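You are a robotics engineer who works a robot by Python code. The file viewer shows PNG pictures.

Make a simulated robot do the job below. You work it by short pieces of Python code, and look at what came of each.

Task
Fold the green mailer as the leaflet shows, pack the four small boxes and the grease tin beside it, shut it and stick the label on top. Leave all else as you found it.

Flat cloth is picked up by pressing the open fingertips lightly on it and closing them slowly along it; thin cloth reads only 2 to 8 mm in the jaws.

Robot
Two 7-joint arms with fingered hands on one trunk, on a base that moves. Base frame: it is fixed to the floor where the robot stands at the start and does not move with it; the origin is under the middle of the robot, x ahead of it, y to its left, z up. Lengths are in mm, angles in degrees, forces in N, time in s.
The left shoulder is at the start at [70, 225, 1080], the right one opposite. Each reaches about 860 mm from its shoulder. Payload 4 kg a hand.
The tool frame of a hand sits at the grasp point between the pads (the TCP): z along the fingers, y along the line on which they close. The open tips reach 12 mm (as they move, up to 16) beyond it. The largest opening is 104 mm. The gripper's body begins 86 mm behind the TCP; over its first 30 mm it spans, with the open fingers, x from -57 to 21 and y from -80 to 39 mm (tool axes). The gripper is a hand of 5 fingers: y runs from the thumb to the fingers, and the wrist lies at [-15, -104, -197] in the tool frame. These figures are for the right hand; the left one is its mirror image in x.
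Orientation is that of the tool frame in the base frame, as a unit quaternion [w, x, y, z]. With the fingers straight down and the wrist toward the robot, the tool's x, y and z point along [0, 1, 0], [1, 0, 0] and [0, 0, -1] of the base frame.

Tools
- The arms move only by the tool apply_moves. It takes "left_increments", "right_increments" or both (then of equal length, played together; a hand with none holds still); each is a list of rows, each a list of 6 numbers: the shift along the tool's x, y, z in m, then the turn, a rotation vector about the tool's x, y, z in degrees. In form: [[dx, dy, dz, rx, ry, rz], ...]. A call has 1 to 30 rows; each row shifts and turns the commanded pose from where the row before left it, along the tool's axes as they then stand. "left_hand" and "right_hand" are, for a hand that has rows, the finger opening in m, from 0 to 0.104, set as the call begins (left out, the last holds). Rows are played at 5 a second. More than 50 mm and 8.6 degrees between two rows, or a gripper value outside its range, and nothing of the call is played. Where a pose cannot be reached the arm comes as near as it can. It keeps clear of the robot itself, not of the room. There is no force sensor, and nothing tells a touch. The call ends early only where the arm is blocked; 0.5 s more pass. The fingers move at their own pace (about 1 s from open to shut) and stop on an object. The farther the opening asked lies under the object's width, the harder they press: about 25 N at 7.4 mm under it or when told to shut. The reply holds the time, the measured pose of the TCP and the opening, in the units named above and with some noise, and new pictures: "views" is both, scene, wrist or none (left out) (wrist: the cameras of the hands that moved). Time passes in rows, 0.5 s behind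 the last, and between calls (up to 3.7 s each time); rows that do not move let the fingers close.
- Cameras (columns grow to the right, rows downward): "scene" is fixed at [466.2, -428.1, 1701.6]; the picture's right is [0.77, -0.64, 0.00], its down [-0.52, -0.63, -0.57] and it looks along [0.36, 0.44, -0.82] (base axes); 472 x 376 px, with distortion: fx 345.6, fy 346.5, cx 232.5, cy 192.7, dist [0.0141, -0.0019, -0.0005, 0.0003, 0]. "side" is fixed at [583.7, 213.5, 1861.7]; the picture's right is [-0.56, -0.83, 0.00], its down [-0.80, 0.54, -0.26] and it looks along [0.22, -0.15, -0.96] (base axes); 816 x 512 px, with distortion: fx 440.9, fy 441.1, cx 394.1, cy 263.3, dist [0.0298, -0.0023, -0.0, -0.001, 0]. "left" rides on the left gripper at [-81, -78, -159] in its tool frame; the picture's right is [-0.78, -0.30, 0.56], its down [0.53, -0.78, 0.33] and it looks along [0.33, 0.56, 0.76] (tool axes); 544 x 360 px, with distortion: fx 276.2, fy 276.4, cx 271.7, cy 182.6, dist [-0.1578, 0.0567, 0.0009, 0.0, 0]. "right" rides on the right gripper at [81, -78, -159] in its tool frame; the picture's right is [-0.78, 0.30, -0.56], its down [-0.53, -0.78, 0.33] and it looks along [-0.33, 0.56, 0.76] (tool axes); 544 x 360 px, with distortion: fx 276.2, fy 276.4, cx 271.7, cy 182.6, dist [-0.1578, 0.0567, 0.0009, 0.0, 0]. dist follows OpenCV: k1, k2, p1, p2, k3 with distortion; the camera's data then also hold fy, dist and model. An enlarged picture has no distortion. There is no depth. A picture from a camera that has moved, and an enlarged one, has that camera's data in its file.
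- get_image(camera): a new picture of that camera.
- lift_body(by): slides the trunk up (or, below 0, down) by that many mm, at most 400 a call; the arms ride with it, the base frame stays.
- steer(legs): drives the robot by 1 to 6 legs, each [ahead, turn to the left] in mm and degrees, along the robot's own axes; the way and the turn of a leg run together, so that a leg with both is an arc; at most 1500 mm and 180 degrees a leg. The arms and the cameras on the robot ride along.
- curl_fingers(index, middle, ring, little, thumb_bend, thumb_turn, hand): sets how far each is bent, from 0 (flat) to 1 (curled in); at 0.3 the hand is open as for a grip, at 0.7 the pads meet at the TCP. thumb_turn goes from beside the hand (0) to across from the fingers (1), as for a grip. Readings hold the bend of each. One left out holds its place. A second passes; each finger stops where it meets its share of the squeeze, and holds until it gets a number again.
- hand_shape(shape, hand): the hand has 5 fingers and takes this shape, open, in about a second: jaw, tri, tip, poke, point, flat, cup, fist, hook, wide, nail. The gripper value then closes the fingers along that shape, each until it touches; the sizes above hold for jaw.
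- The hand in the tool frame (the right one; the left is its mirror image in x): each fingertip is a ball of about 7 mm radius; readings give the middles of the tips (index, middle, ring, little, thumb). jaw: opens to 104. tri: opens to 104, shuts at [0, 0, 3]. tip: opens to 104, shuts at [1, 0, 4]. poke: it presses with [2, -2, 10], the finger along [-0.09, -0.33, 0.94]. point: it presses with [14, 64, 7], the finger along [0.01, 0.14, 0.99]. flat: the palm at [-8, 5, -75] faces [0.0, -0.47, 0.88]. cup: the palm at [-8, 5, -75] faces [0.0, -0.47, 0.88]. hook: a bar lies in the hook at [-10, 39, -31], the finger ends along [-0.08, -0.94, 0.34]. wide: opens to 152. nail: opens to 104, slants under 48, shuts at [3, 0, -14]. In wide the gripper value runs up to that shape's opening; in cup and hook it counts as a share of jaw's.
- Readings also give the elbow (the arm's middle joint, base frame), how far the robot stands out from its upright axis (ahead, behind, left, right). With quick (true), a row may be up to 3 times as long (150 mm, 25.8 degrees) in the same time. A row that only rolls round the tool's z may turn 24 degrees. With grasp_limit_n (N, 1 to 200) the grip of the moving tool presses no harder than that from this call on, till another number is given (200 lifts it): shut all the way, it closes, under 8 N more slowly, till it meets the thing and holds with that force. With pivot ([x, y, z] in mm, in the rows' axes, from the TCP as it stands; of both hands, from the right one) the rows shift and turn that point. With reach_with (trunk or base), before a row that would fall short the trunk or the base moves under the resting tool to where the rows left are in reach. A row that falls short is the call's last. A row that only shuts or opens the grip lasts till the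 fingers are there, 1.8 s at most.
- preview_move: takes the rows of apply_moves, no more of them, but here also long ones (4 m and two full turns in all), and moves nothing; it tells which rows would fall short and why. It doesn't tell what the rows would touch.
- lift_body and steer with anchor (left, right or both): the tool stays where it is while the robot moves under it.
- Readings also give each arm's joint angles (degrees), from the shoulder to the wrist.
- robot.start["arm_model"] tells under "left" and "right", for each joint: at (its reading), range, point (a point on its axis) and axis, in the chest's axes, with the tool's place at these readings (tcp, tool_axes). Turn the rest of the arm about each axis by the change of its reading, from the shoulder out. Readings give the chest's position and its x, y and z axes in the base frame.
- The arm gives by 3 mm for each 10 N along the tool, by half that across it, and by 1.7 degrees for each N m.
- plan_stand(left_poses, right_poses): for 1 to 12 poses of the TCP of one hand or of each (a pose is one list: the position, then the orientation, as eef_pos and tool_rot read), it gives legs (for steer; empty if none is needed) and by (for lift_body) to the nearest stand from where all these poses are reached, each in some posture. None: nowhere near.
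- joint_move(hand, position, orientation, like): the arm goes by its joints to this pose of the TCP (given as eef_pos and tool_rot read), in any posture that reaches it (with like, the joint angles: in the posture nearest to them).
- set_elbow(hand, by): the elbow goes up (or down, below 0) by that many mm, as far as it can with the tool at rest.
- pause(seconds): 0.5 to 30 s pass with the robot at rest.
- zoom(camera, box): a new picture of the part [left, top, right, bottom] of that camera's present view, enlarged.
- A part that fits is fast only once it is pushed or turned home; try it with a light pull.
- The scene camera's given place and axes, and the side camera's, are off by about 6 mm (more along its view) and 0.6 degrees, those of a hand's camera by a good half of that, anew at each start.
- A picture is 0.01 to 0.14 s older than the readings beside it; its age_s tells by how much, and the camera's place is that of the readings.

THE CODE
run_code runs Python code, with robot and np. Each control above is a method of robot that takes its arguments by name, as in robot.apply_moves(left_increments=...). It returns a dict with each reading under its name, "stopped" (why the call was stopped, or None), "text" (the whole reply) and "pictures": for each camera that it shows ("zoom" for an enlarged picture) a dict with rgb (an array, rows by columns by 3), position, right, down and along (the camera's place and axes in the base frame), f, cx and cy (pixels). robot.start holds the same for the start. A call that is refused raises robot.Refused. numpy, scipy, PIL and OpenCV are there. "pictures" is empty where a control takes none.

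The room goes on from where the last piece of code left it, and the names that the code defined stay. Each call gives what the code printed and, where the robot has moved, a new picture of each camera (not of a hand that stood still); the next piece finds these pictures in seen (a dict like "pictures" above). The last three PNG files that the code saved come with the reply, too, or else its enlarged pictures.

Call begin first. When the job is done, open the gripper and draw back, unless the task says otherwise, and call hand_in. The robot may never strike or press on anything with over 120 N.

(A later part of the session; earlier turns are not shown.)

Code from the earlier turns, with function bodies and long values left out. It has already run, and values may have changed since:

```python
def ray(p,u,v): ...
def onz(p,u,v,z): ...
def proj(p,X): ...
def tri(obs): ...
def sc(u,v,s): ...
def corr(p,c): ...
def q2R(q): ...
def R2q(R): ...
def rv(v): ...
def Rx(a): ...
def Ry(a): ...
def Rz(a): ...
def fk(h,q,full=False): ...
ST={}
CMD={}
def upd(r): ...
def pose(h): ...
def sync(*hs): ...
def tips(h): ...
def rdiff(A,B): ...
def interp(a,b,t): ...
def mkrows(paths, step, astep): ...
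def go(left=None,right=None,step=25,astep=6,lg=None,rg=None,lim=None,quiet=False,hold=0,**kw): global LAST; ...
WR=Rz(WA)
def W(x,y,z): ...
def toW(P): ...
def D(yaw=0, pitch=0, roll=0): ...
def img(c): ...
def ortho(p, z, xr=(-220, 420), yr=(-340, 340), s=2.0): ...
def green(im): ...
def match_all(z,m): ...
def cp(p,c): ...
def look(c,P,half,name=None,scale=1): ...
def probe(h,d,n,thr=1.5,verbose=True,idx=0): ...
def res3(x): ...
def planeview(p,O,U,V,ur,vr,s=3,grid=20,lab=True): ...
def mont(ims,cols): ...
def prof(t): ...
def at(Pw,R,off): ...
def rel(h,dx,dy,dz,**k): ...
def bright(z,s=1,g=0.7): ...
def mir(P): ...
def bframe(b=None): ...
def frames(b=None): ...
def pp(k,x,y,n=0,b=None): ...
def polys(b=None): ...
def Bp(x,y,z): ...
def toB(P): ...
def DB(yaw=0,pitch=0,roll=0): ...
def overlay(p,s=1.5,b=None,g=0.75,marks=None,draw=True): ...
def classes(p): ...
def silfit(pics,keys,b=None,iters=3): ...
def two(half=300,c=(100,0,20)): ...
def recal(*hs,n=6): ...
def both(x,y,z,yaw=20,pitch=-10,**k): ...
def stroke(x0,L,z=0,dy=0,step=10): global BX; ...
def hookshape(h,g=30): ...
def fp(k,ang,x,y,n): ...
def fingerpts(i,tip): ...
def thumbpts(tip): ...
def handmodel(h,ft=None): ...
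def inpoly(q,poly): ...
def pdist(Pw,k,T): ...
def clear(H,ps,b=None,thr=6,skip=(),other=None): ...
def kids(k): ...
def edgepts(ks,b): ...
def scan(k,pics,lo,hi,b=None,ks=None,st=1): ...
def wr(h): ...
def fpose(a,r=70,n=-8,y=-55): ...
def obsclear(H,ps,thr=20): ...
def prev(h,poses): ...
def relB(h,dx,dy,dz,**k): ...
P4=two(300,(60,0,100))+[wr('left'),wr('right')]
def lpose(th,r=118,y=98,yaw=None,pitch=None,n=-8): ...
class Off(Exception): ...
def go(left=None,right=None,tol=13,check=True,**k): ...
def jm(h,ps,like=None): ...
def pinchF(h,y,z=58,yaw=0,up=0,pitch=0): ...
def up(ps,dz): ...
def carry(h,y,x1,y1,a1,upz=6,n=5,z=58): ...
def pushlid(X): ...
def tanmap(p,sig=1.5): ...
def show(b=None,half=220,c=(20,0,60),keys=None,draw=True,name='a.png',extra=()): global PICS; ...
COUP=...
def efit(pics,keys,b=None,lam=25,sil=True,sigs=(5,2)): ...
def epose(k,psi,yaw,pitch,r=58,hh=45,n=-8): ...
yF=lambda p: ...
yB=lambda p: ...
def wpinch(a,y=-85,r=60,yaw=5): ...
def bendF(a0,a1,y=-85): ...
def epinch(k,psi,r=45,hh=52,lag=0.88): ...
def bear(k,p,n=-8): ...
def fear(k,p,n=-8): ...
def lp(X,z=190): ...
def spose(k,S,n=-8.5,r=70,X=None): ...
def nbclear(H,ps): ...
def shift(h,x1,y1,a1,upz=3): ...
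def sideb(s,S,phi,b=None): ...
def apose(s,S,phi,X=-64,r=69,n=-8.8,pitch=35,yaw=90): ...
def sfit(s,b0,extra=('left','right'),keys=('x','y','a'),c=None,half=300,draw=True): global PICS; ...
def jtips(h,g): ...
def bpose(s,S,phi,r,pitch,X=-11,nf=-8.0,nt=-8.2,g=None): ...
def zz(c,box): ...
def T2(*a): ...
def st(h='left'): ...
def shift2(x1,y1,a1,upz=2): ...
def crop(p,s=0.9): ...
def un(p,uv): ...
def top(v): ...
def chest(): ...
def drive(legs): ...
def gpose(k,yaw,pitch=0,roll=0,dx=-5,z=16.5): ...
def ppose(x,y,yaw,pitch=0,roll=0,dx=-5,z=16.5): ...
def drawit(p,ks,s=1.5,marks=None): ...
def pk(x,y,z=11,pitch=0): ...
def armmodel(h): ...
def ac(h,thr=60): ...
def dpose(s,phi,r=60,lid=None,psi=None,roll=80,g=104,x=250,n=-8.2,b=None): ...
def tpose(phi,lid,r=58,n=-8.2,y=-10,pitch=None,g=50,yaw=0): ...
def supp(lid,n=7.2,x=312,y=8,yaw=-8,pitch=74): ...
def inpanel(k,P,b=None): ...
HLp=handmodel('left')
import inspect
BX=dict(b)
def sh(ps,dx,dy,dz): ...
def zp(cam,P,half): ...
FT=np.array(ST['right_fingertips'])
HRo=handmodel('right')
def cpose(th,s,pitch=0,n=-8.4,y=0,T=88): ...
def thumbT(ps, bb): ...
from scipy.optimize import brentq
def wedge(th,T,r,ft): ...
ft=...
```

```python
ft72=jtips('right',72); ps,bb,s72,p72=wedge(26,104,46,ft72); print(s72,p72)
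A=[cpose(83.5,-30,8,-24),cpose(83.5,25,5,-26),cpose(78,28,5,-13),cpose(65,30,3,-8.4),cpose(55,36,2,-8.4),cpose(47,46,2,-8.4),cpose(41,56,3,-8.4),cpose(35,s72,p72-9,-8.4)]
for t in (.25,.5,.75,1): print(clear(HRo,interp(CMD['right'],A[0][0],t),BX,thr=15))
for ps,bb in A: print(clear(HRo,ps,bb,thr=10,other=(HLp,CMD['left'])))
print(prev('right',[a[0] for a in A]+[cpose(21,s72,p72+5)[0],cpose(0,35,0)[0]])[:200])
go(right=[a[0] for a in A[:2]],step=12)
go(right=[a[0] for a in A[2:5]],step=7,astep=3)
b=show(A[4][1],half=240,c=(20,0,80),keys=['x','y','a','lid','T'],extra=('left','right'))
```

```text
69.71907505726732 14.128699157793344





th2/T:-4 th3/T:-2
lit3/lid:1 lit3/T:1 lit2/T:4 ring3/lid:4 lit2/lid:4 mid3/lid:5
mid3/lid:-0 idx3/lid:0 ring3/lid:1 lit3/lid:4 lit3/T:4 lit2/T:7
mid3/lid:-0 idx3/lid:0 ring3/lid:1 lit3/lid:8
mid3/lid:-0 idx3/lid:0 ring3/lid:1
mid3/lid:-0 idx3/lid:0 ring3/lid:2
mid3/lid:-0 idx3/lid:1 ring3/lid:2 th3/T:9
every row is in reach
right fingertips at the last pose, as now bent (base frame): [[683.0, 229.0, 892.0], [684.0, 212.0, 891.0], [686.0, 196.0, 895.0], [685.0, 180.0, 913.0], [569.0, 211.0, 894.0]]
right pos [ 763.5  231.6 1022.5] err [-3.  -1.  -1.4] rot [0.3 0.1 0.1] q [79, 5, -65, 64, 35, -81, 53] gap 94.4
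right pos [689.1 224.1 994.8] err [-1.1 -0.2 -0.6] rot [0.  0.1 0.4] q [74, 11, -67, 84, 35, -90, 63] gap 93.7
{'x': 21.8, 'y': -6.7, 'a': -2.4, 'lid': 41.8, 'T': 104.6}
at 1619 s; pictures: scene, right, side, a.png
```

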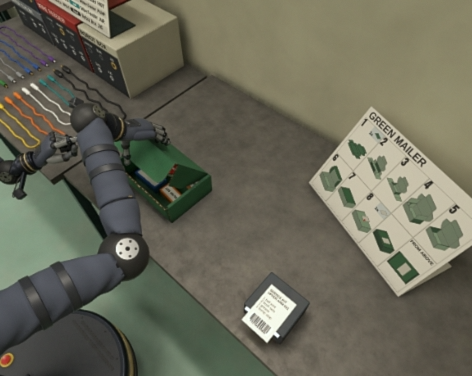

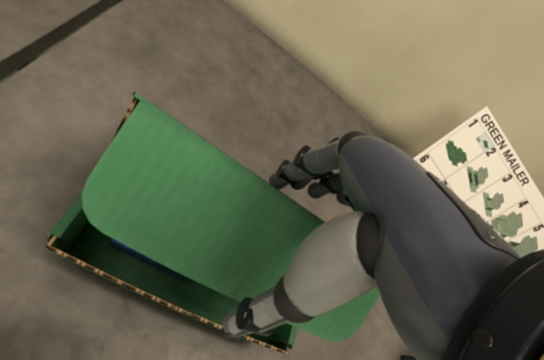

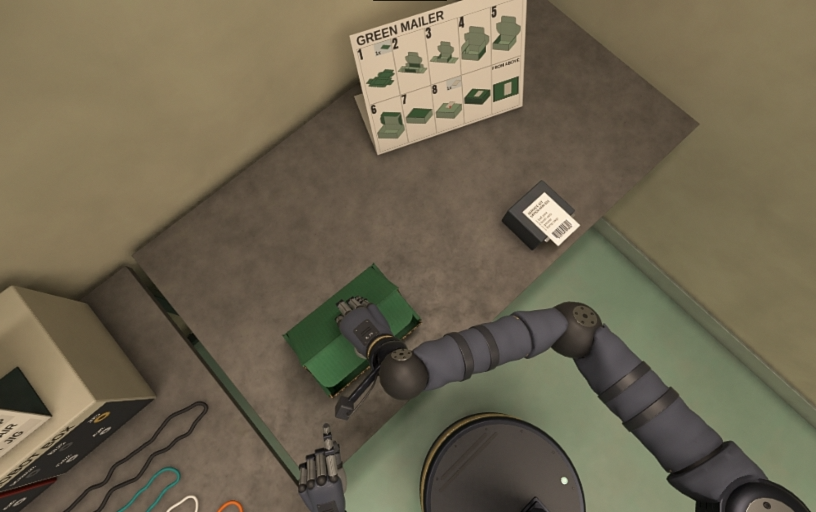

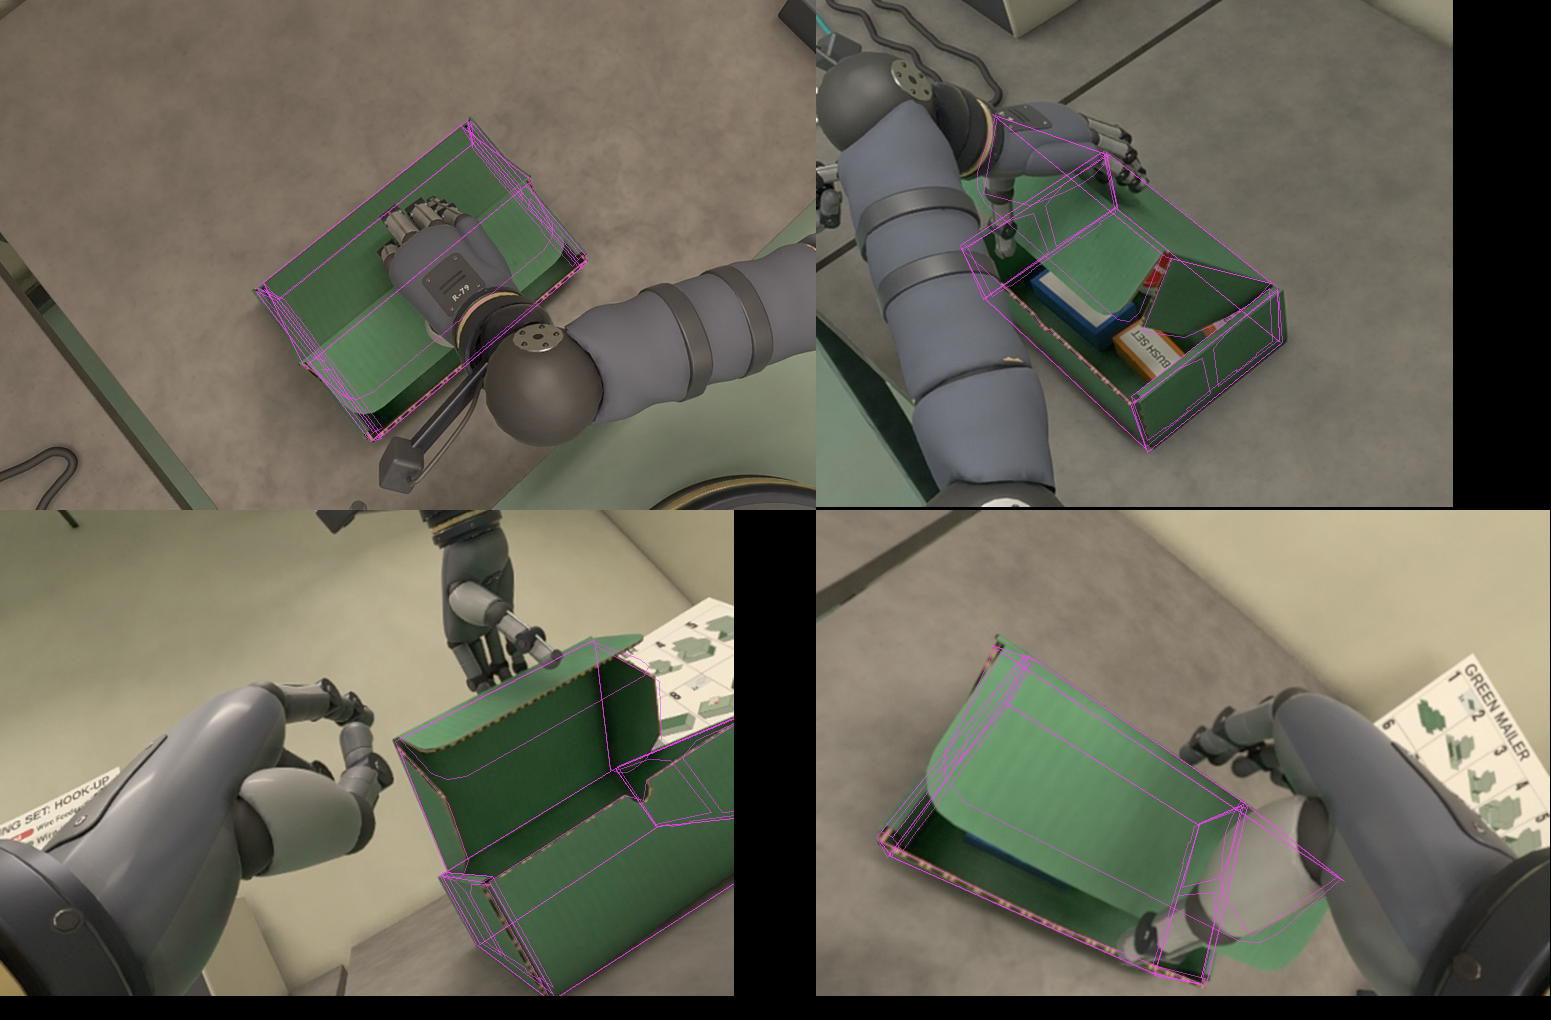

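```python
print(COUP)
b=efit(PICS,['x','y','a','B','lid','F'],dict(BX,B=90.5,lid=35,T=87),sigs=(3,1.5))
b=efit(PICS,['x','y','a','B','lid','F','T','dL','dR'],b,sigs=(1.5,))
b=show(b,half=200,c=(0,0,90),extra=('left','right'))
print([inpanel('lid',t,b).round(1) for t in tips('right')[:3]])
```

```text
[{'B': 1, 'lid': -1.35}, {'lid': 1, 'T': -3}, {'B': 1, 'lid': -1.0}, {'SR': 1, 'PR': -2}, {'SL': 1, 'PL': -2}, {'PR': 1, 'IR': -1}, {'PL': 1, 'IL': -1}, {'x': 0.6, 'F': -0.43, 'B': 0.15}, {'x': 0.6, 'F': -0.43, 'B': 0.43, 'lid': -0.43}]
{'x': 24.6, 'y': -6.3, 'a': -2.3, 'B': 90.2, 'lid': 37.0, 'F': 86.6}
{'x': 24.6, 'y': -7.0, 'a': -2.5, 'B': 90.4, 'lid': 38.6, 'F': 86.6, 'T': 105.8, 'dL': 86.1, 'dR': 97.8}
[array([295.5,   5.8,  -9.7]), array([290.2, -10.9, -18.3]), array([293.1, -27.9, -19.7])]
at 1621 s; pictures: a.png
```

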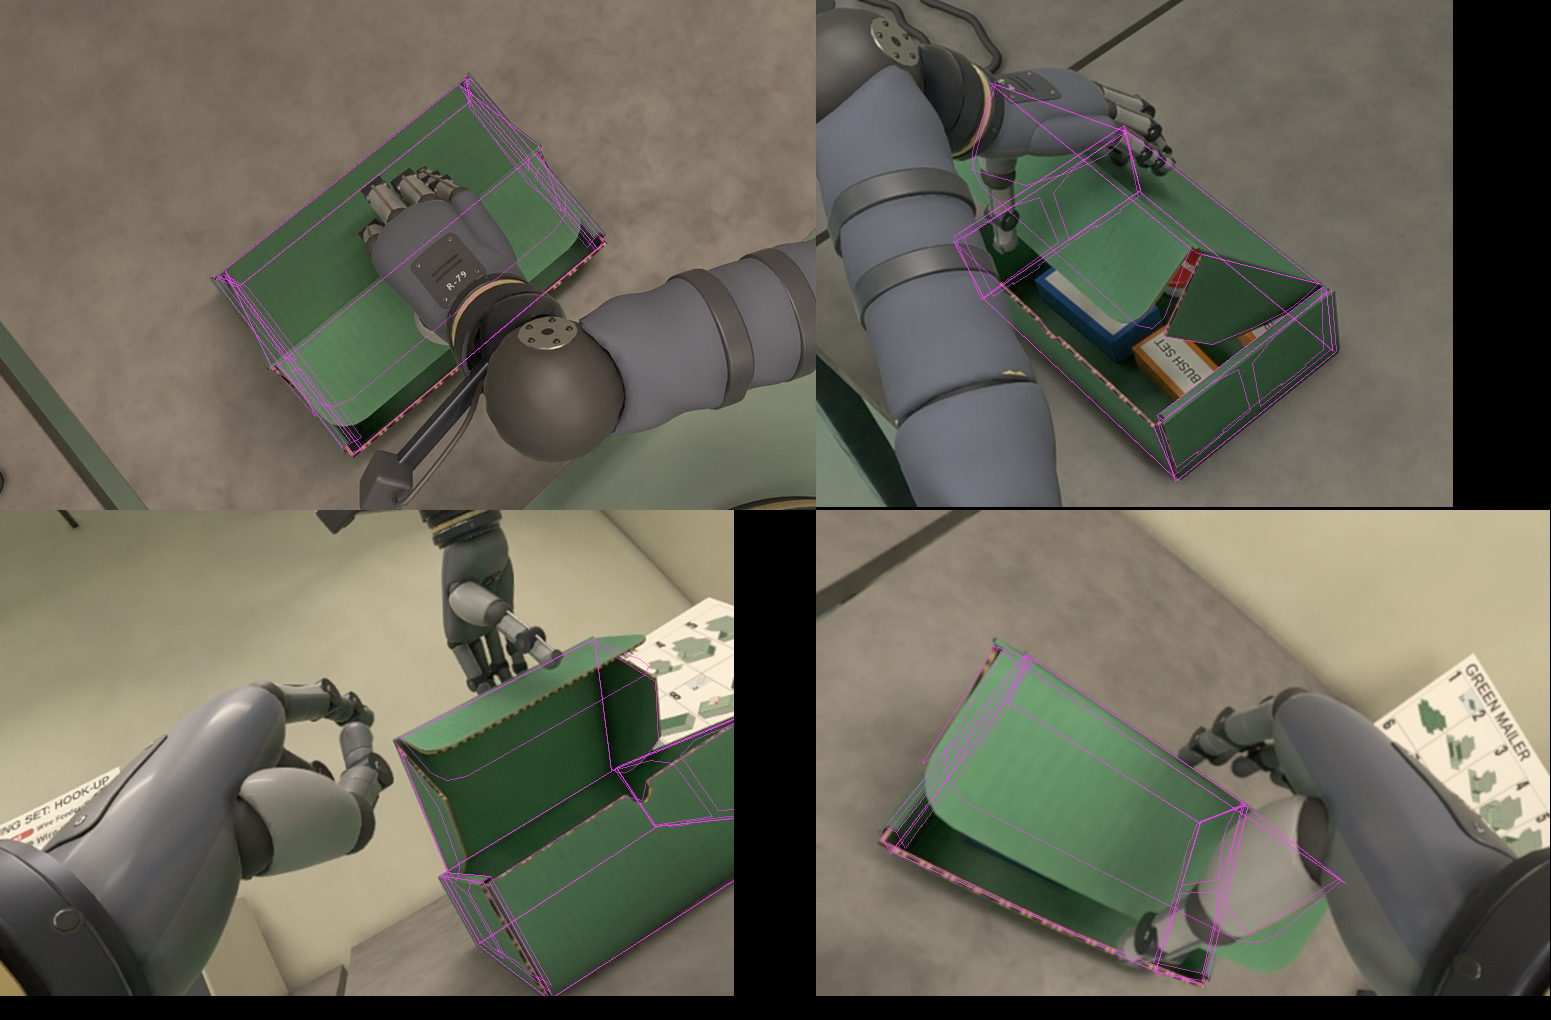

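```python
print(np.array(ST['right_fingertips'])); print(LAST['text'][:1500])
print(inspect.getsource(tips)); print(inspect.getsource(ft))
b=efit(PICS,['x','y','a','B','lid','F'],dict(BX,B=90,lid=38,T=86),sigs=(2,1.2),sil=False)
b=efit(PICS,['T','lid','B'],b,sigs=(1.2,),sil=False)
b=show(b,half=200,c=(0,0,90),extra=('left','right'))
print([inpanel('lid',t,b).round(1) for t in tips('right')[:3]])
```

```text
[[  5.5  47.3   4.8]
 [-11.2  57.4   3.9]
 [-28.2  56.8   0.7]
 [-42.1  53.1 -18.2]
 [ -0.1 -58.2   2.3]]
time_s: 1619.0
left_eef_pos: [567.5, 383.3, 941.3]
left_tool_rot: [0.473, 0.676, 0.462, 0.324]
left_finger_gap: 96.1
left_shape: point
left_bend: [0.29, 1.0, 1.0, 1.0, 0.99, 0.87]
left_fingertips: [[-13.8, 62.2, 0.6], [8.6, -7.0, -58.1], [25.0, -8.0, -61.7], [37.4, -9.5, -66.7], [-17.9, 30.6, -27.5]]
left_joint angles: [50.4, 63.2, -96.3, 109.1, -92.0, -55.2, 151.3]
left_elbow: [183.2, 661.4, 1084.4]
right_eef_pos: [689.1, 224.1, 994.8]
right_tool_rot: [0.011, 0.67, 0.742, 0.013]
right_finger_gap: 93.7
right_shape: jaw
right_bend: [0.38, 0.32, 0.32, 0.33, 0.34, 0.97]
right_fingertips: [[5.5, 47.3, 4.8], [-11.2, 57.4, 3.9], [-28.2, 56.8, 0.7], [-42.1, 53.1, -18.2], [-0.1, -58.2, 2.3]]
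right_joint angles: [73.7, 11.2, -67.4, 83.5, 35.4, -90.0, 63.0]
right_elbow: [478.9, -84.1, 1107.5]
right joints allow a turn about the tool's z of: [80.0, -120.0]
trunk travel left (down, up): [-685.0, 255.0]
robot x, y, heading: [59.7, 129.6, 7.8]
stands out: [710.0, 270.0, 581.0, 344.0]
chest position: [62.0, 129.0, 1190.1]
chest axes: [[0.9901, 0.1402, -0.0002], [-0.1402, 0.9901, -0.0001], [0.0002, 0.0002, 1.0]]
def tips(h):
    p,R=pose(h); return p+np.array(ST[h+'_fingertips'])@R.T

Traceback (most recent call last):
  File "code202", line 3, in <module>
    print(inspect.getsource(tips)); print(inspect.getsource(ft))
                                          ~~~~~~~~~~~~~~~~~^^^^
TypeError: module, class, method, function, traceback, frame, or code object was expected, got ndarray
at 1621 s; pictures: none, as the robot has not moved
```

```python
def ft(h): return np.array(ST[h+'_fingertips'])
go(rg=104,hold=3); print(ft('right'),ST['right_bend'])
b=show(dict(BX,B=90,lid=36,T=86),half=200,c=(0,0,90),extra=('left','right'))
b=efit(PICS,['x','y','a','B','lid','F'],b,sigs=(2,1.2),sil=False)
b=efit(PICS,['T','lid','B'],b,sigs=(1.2,),sil=False)
b=show(b,half=200,c=(0,0,90),extra=('left','right'))
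print([inpanel('lid',t,b).round(1) for t in tips('right')[:3]])
```

```text
right pos [689.3 224.  994.4] err [-0.9 -0.3 -1. ] rot [0.2 0.1 0.3] q [74, 11, -67, 83, 36, -90, 63] gap 94.7
[[  5.9  51.5   3.9]
 [-11.2  59.1   4. ]
 [-27.5  59.   -0.4]
 [-42.2  54.6 -18.1]
 [ -0.2 -59.8   2. ]] [0.36, 0.3, 0.3, 0.32, 0.34, 0.97]
{'x': 24.7, 'y': -6.7, 'a': -2.5, 'B': 94.6, 'lid': 28.1, 'F': 86.5}
{'T': 102.2, 'lid': 27.3, 'B': 95.2}
[array([290.6,   5.9,  -4.7]), array([286.6, -11.2, -11.1]), array([290.4, -27.5, -13.3])]
at 1626 s; pictures: scene, side, a.png
```

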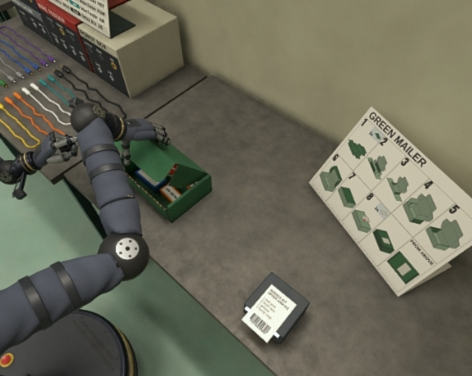

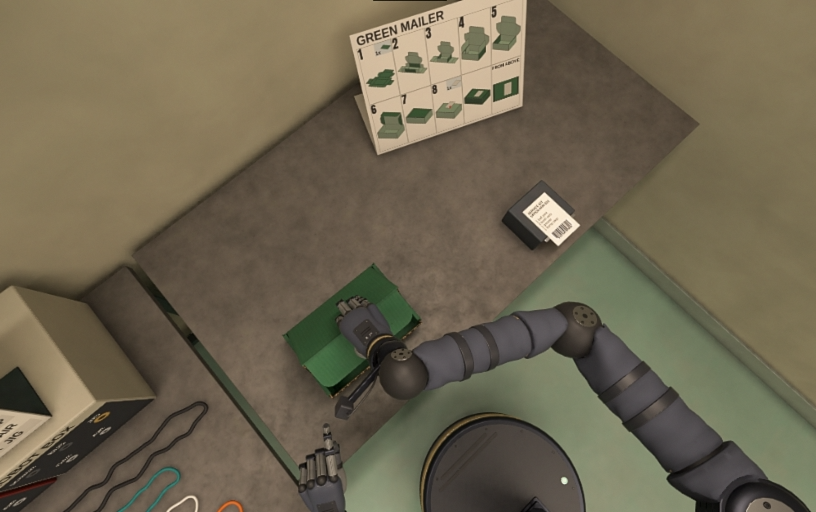

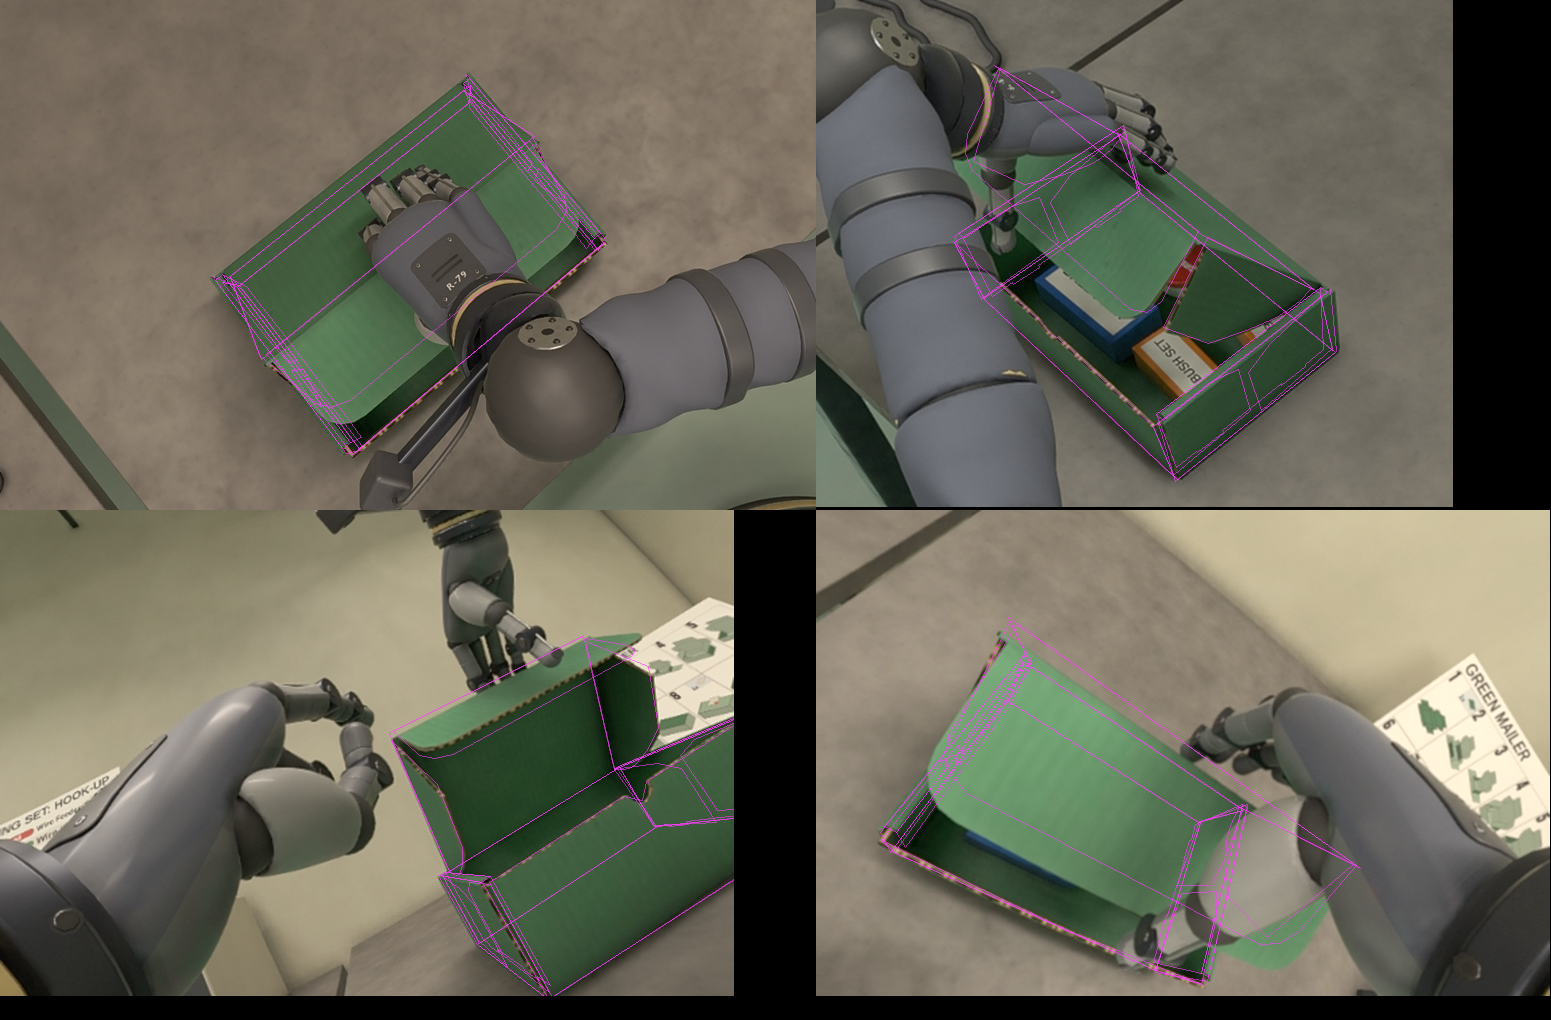

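```python
pl=zz('left',[280,70,544,330]); ps_=look('side',Bp(0,0,90),170); pc=look('scene',Bp(0,0,90),170); pr_=zz('right',[20,60,420,360])
b0=dict(BX,x=24.5,y=-6.5,a=-2.4,B=89.5,lid=37.5,T=86,F=87)
mont([overlay(pl,1.3,b0),overlay(ps_,1,b0),overlay(pc,1.5,b0),overlay(pr_,1.3,b0)],2).save('a.png')
print([p['rgb'].shape for p in(pl,ps_,pc,pr_)])
```

```text
[(358, 544, 3), (510, 816, 3), (376, 472, 3), (358, 544, 3)]
at 1628 s; pictures: a.png
```

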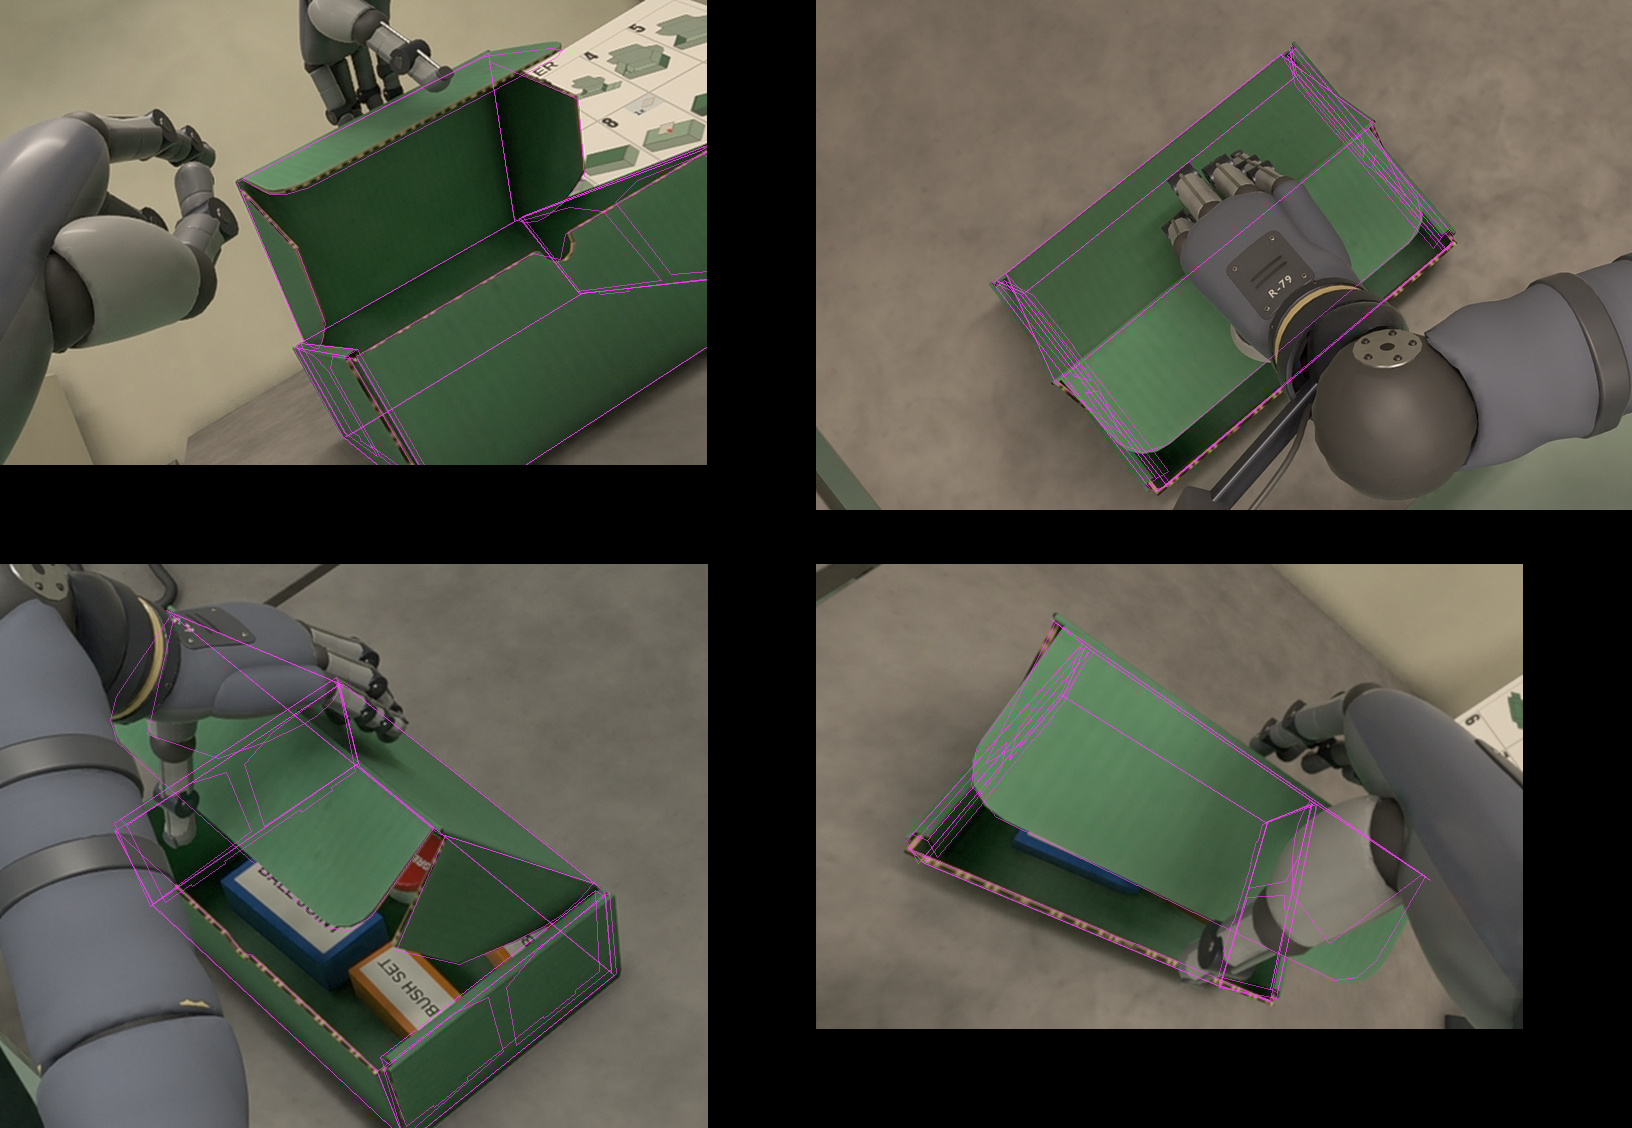

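```python
BX.update(x=24.5,y=-6.5,a=-2.4,B=89.5,F=87,lid=37.5,T=87)
FT=jtips('right',104)
A2=[cpose(49,46,2,-10),cpose(43,57,3,-10),cpose(37,70,4,-10)]
go(right=[a[0] for a in A2],step=6,astep=3); print(ft('right'))
def lidfrom(b):
    # lid angle from the deepest fingertip
    for l in np.arange(0,100,.25):
        bb=dict(b,lid=l)
        if max(inpanel('lid',t,bb)[2] for t in tips('right')[:3])<-8.3: return l
def view4(b0,half=170,c=(0,0,80),lbox=[280,70,544,330],rbox=[20,40,460,360],draw=True):
    global P4
    P4=[zz('left',lbox),look('side',Bp(*c),half),look('scene',Bp(*c),half),zz('right',rbox)]
    M=mont([overlay(P4[0],1.4,b0,draw=draw),overlay(P4[1],.93,b0,draw=draw),overlay(P4[2],1.33,b0,draw=draw),overlay(P4[3],1.4,b0,draw=draw)],2); M.save('a.png')
l=lidfrom(BX); print(l,180-BX['B']-l); view4(dict(BX,lid=l))
```

```text
right pos [682.6 223.9 949.7] err [-1.2  0.3  0.9] rot [-0.  -0.2 -0. ] q [69, 12, -70, 86, 30, -87, 66] gap 95.0
[[  5.7  50.4   5.3]
 [-11.2  59.1   4. ]
 [-27.5  59.   -0.4]
 [-42.6  55.4 -19.7]
 [ -0.2 -59.8   2. ]]
56.5 34.0
at 1633 s; pictures: scene, right, side, a.png
```

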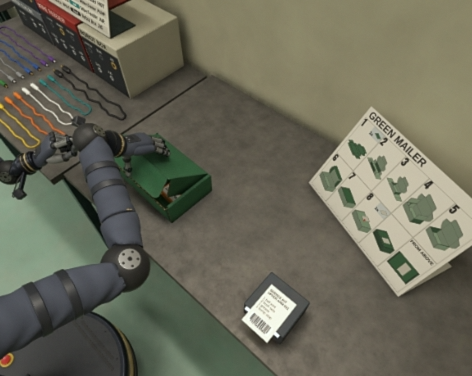

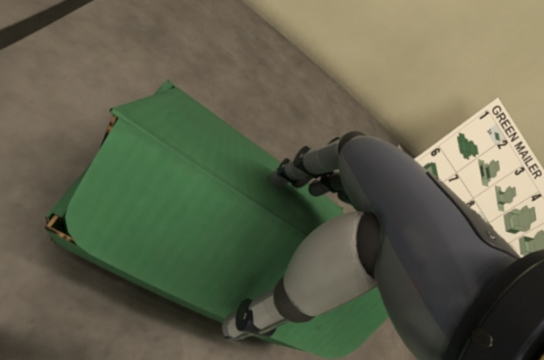

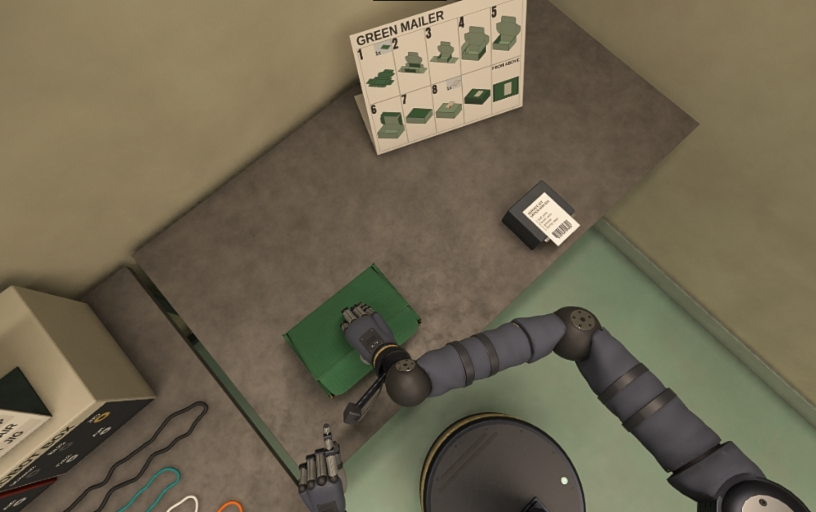

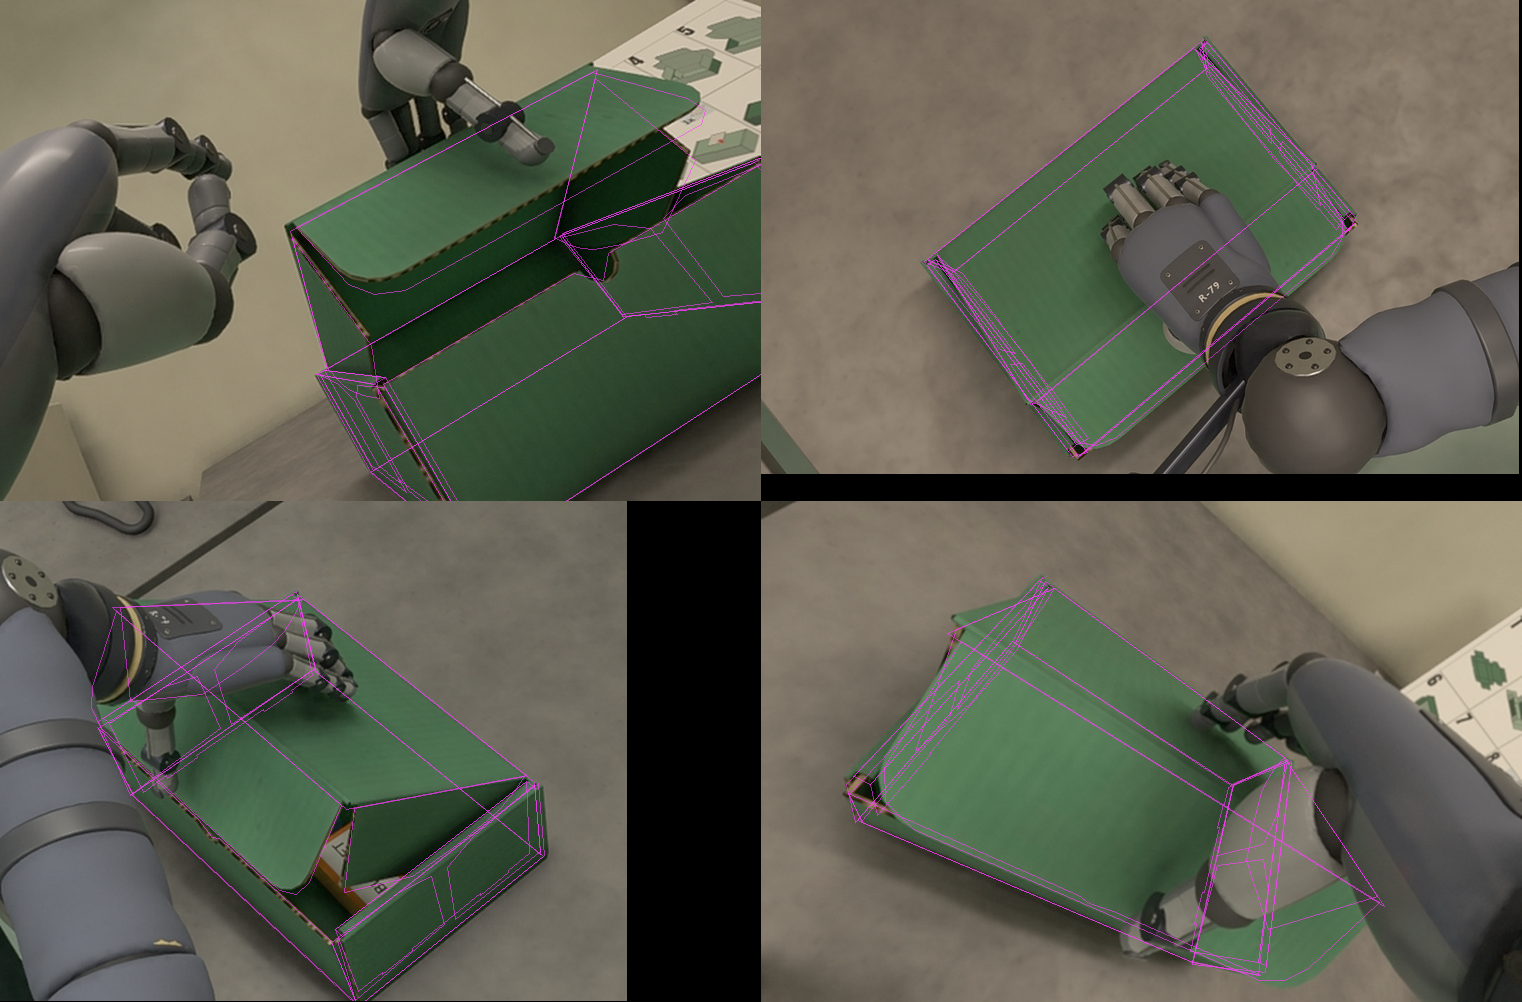

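```python
def state():
    l=lidfrom(BX)-1; bb=dict(BX,lid=l); P=tips('right')[4]
    for T in np.arange(60,130,.25):
        q=inpanel('T',P,dict(bb,T=T))
        if q[2]<-8.6: break
    bb['T']=max(T,85); print('theta %.1f T %.1f r %.1f'%(180-BX['B']-l,T,q[0]-329.5),'thumb',toB(P).round(1),'tip',toB(pp('T',404.5,0,0,bb)).round(1),'ft',ft('right')[[0,1,4]].tolist()); return bb
state()
upd(robot.curl_fingers(thumb_bend=0.45,hand='right')); bb=state()
upd(robot.curl_fingers(thumb_bend=0.52,hand='right')); bb=state()
view4(bb)
```

```text
theta 35.0 T 75.5 r 64.2 thumb [-104.3    0.2  140.5] tip [-98.  -0. 118.] ft [[5.7, 50.4, 5.3], [-11.2, 59.1, 4.0], [-0.2, -59.8, 2.0]]
theta 32.2 T 90.2 r 39.6 thumb [-82.6   3.3 139.9] tip [-93.9   0.  105.3] ft [[5.8, 44.7, 6.2], [-11.2, 59.1, 4.0], [3.9, -37.7, 3.3]]
theta 32.2 T 99.8 r 34.3 thumb [-75.3   3.3 140.6] tip [-82.9   0.   99.6] ft [[5.4, 45.2, 6.7], [-11.2, 59.1, 4.0], [3.9, -30.7, 3.3]]
at 1637 s; pictures: scene, right, side, a.png
```

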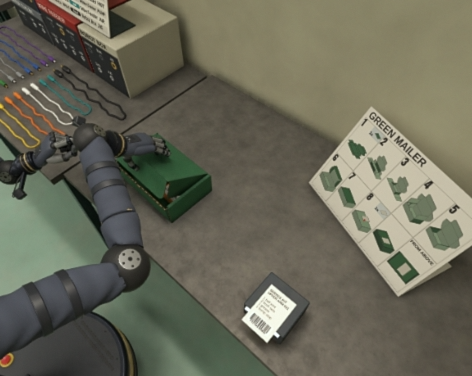

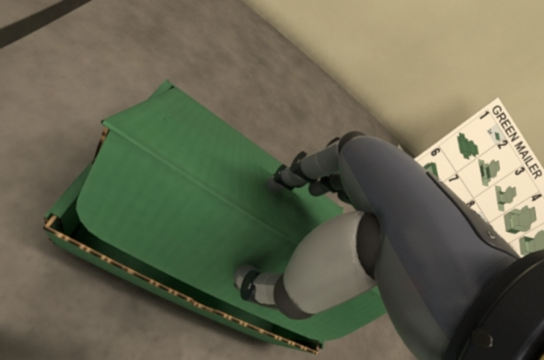

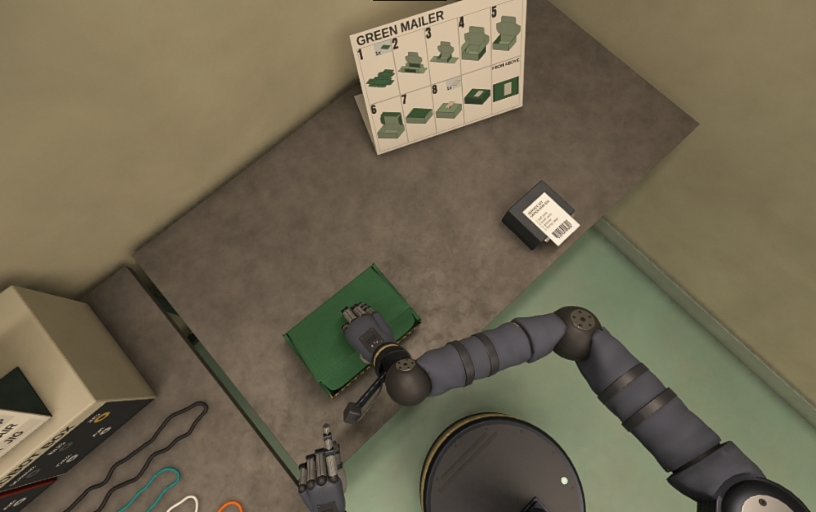

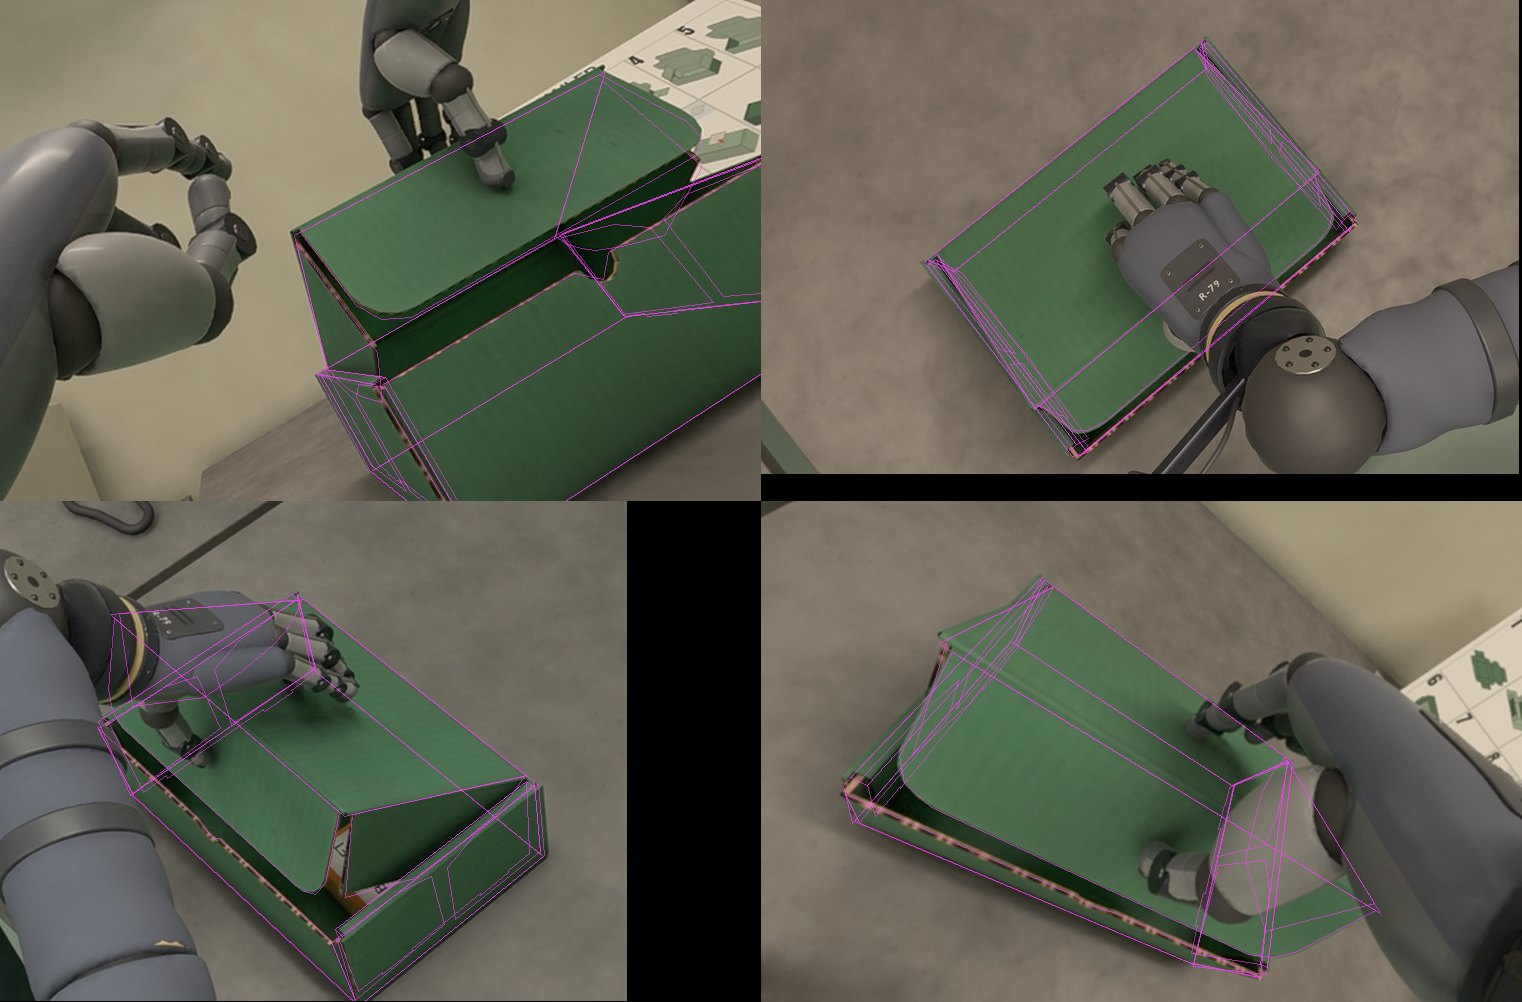

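```python
upd(robot.curl_fingers(thumb_bend=0.55,hand='right')); bb=state()
Hg=pp('lid',165.3,0,0,BX); ax=WR@Rz(BX['a'])@np.array([0,-1.,0])
def swing(ps,d): 
    Rr=rv(ax*d); return (Hg+Rr@(ps[0]-Hg),Rr@ps[1])
print(toB(swing(CMD['right'],10)[0]),toB(CMD['right'][0]))
assert toB(swing(CMD['right'],10)[0])[2]<toB(CMD['right'][0])[2]
p0=CMD['right']
go(right=[swing(p0,d) for d in (3,6,9)],step=4,astep=2); bb=state()
view4(bb)
```

```text
theta 33.5 T 106.0 r 33.3 thumb [-70.6   4.4 142.9] tip [-74.8   0.  100.4] ft [[5.1, 46.2, 5.4], [-11.2, 59.1, 4.0], [3.7, -24.6, 3.1]]
[-52.9   0.  122.6] [-43.6   0.  145.8]
right pos [672.9 222.8 929.7] err [-2.4  0.1  1.7] rot [-0.2  0.3  0.1] q [65, 15, -75, 93, 18, -84, 74] gap 54.6
theta 25.0 T 107.2 r 33.4 thumb [-77.2   4.7 118.7] tip [-74.2  -0.   76.4] ft [[5.1, 46.2, 5.4], [-11.2, 59.1, 4.0], [4.3, -23.9, 2.6]]
at 1639 s; pictures: scene, right, side, a.png
```

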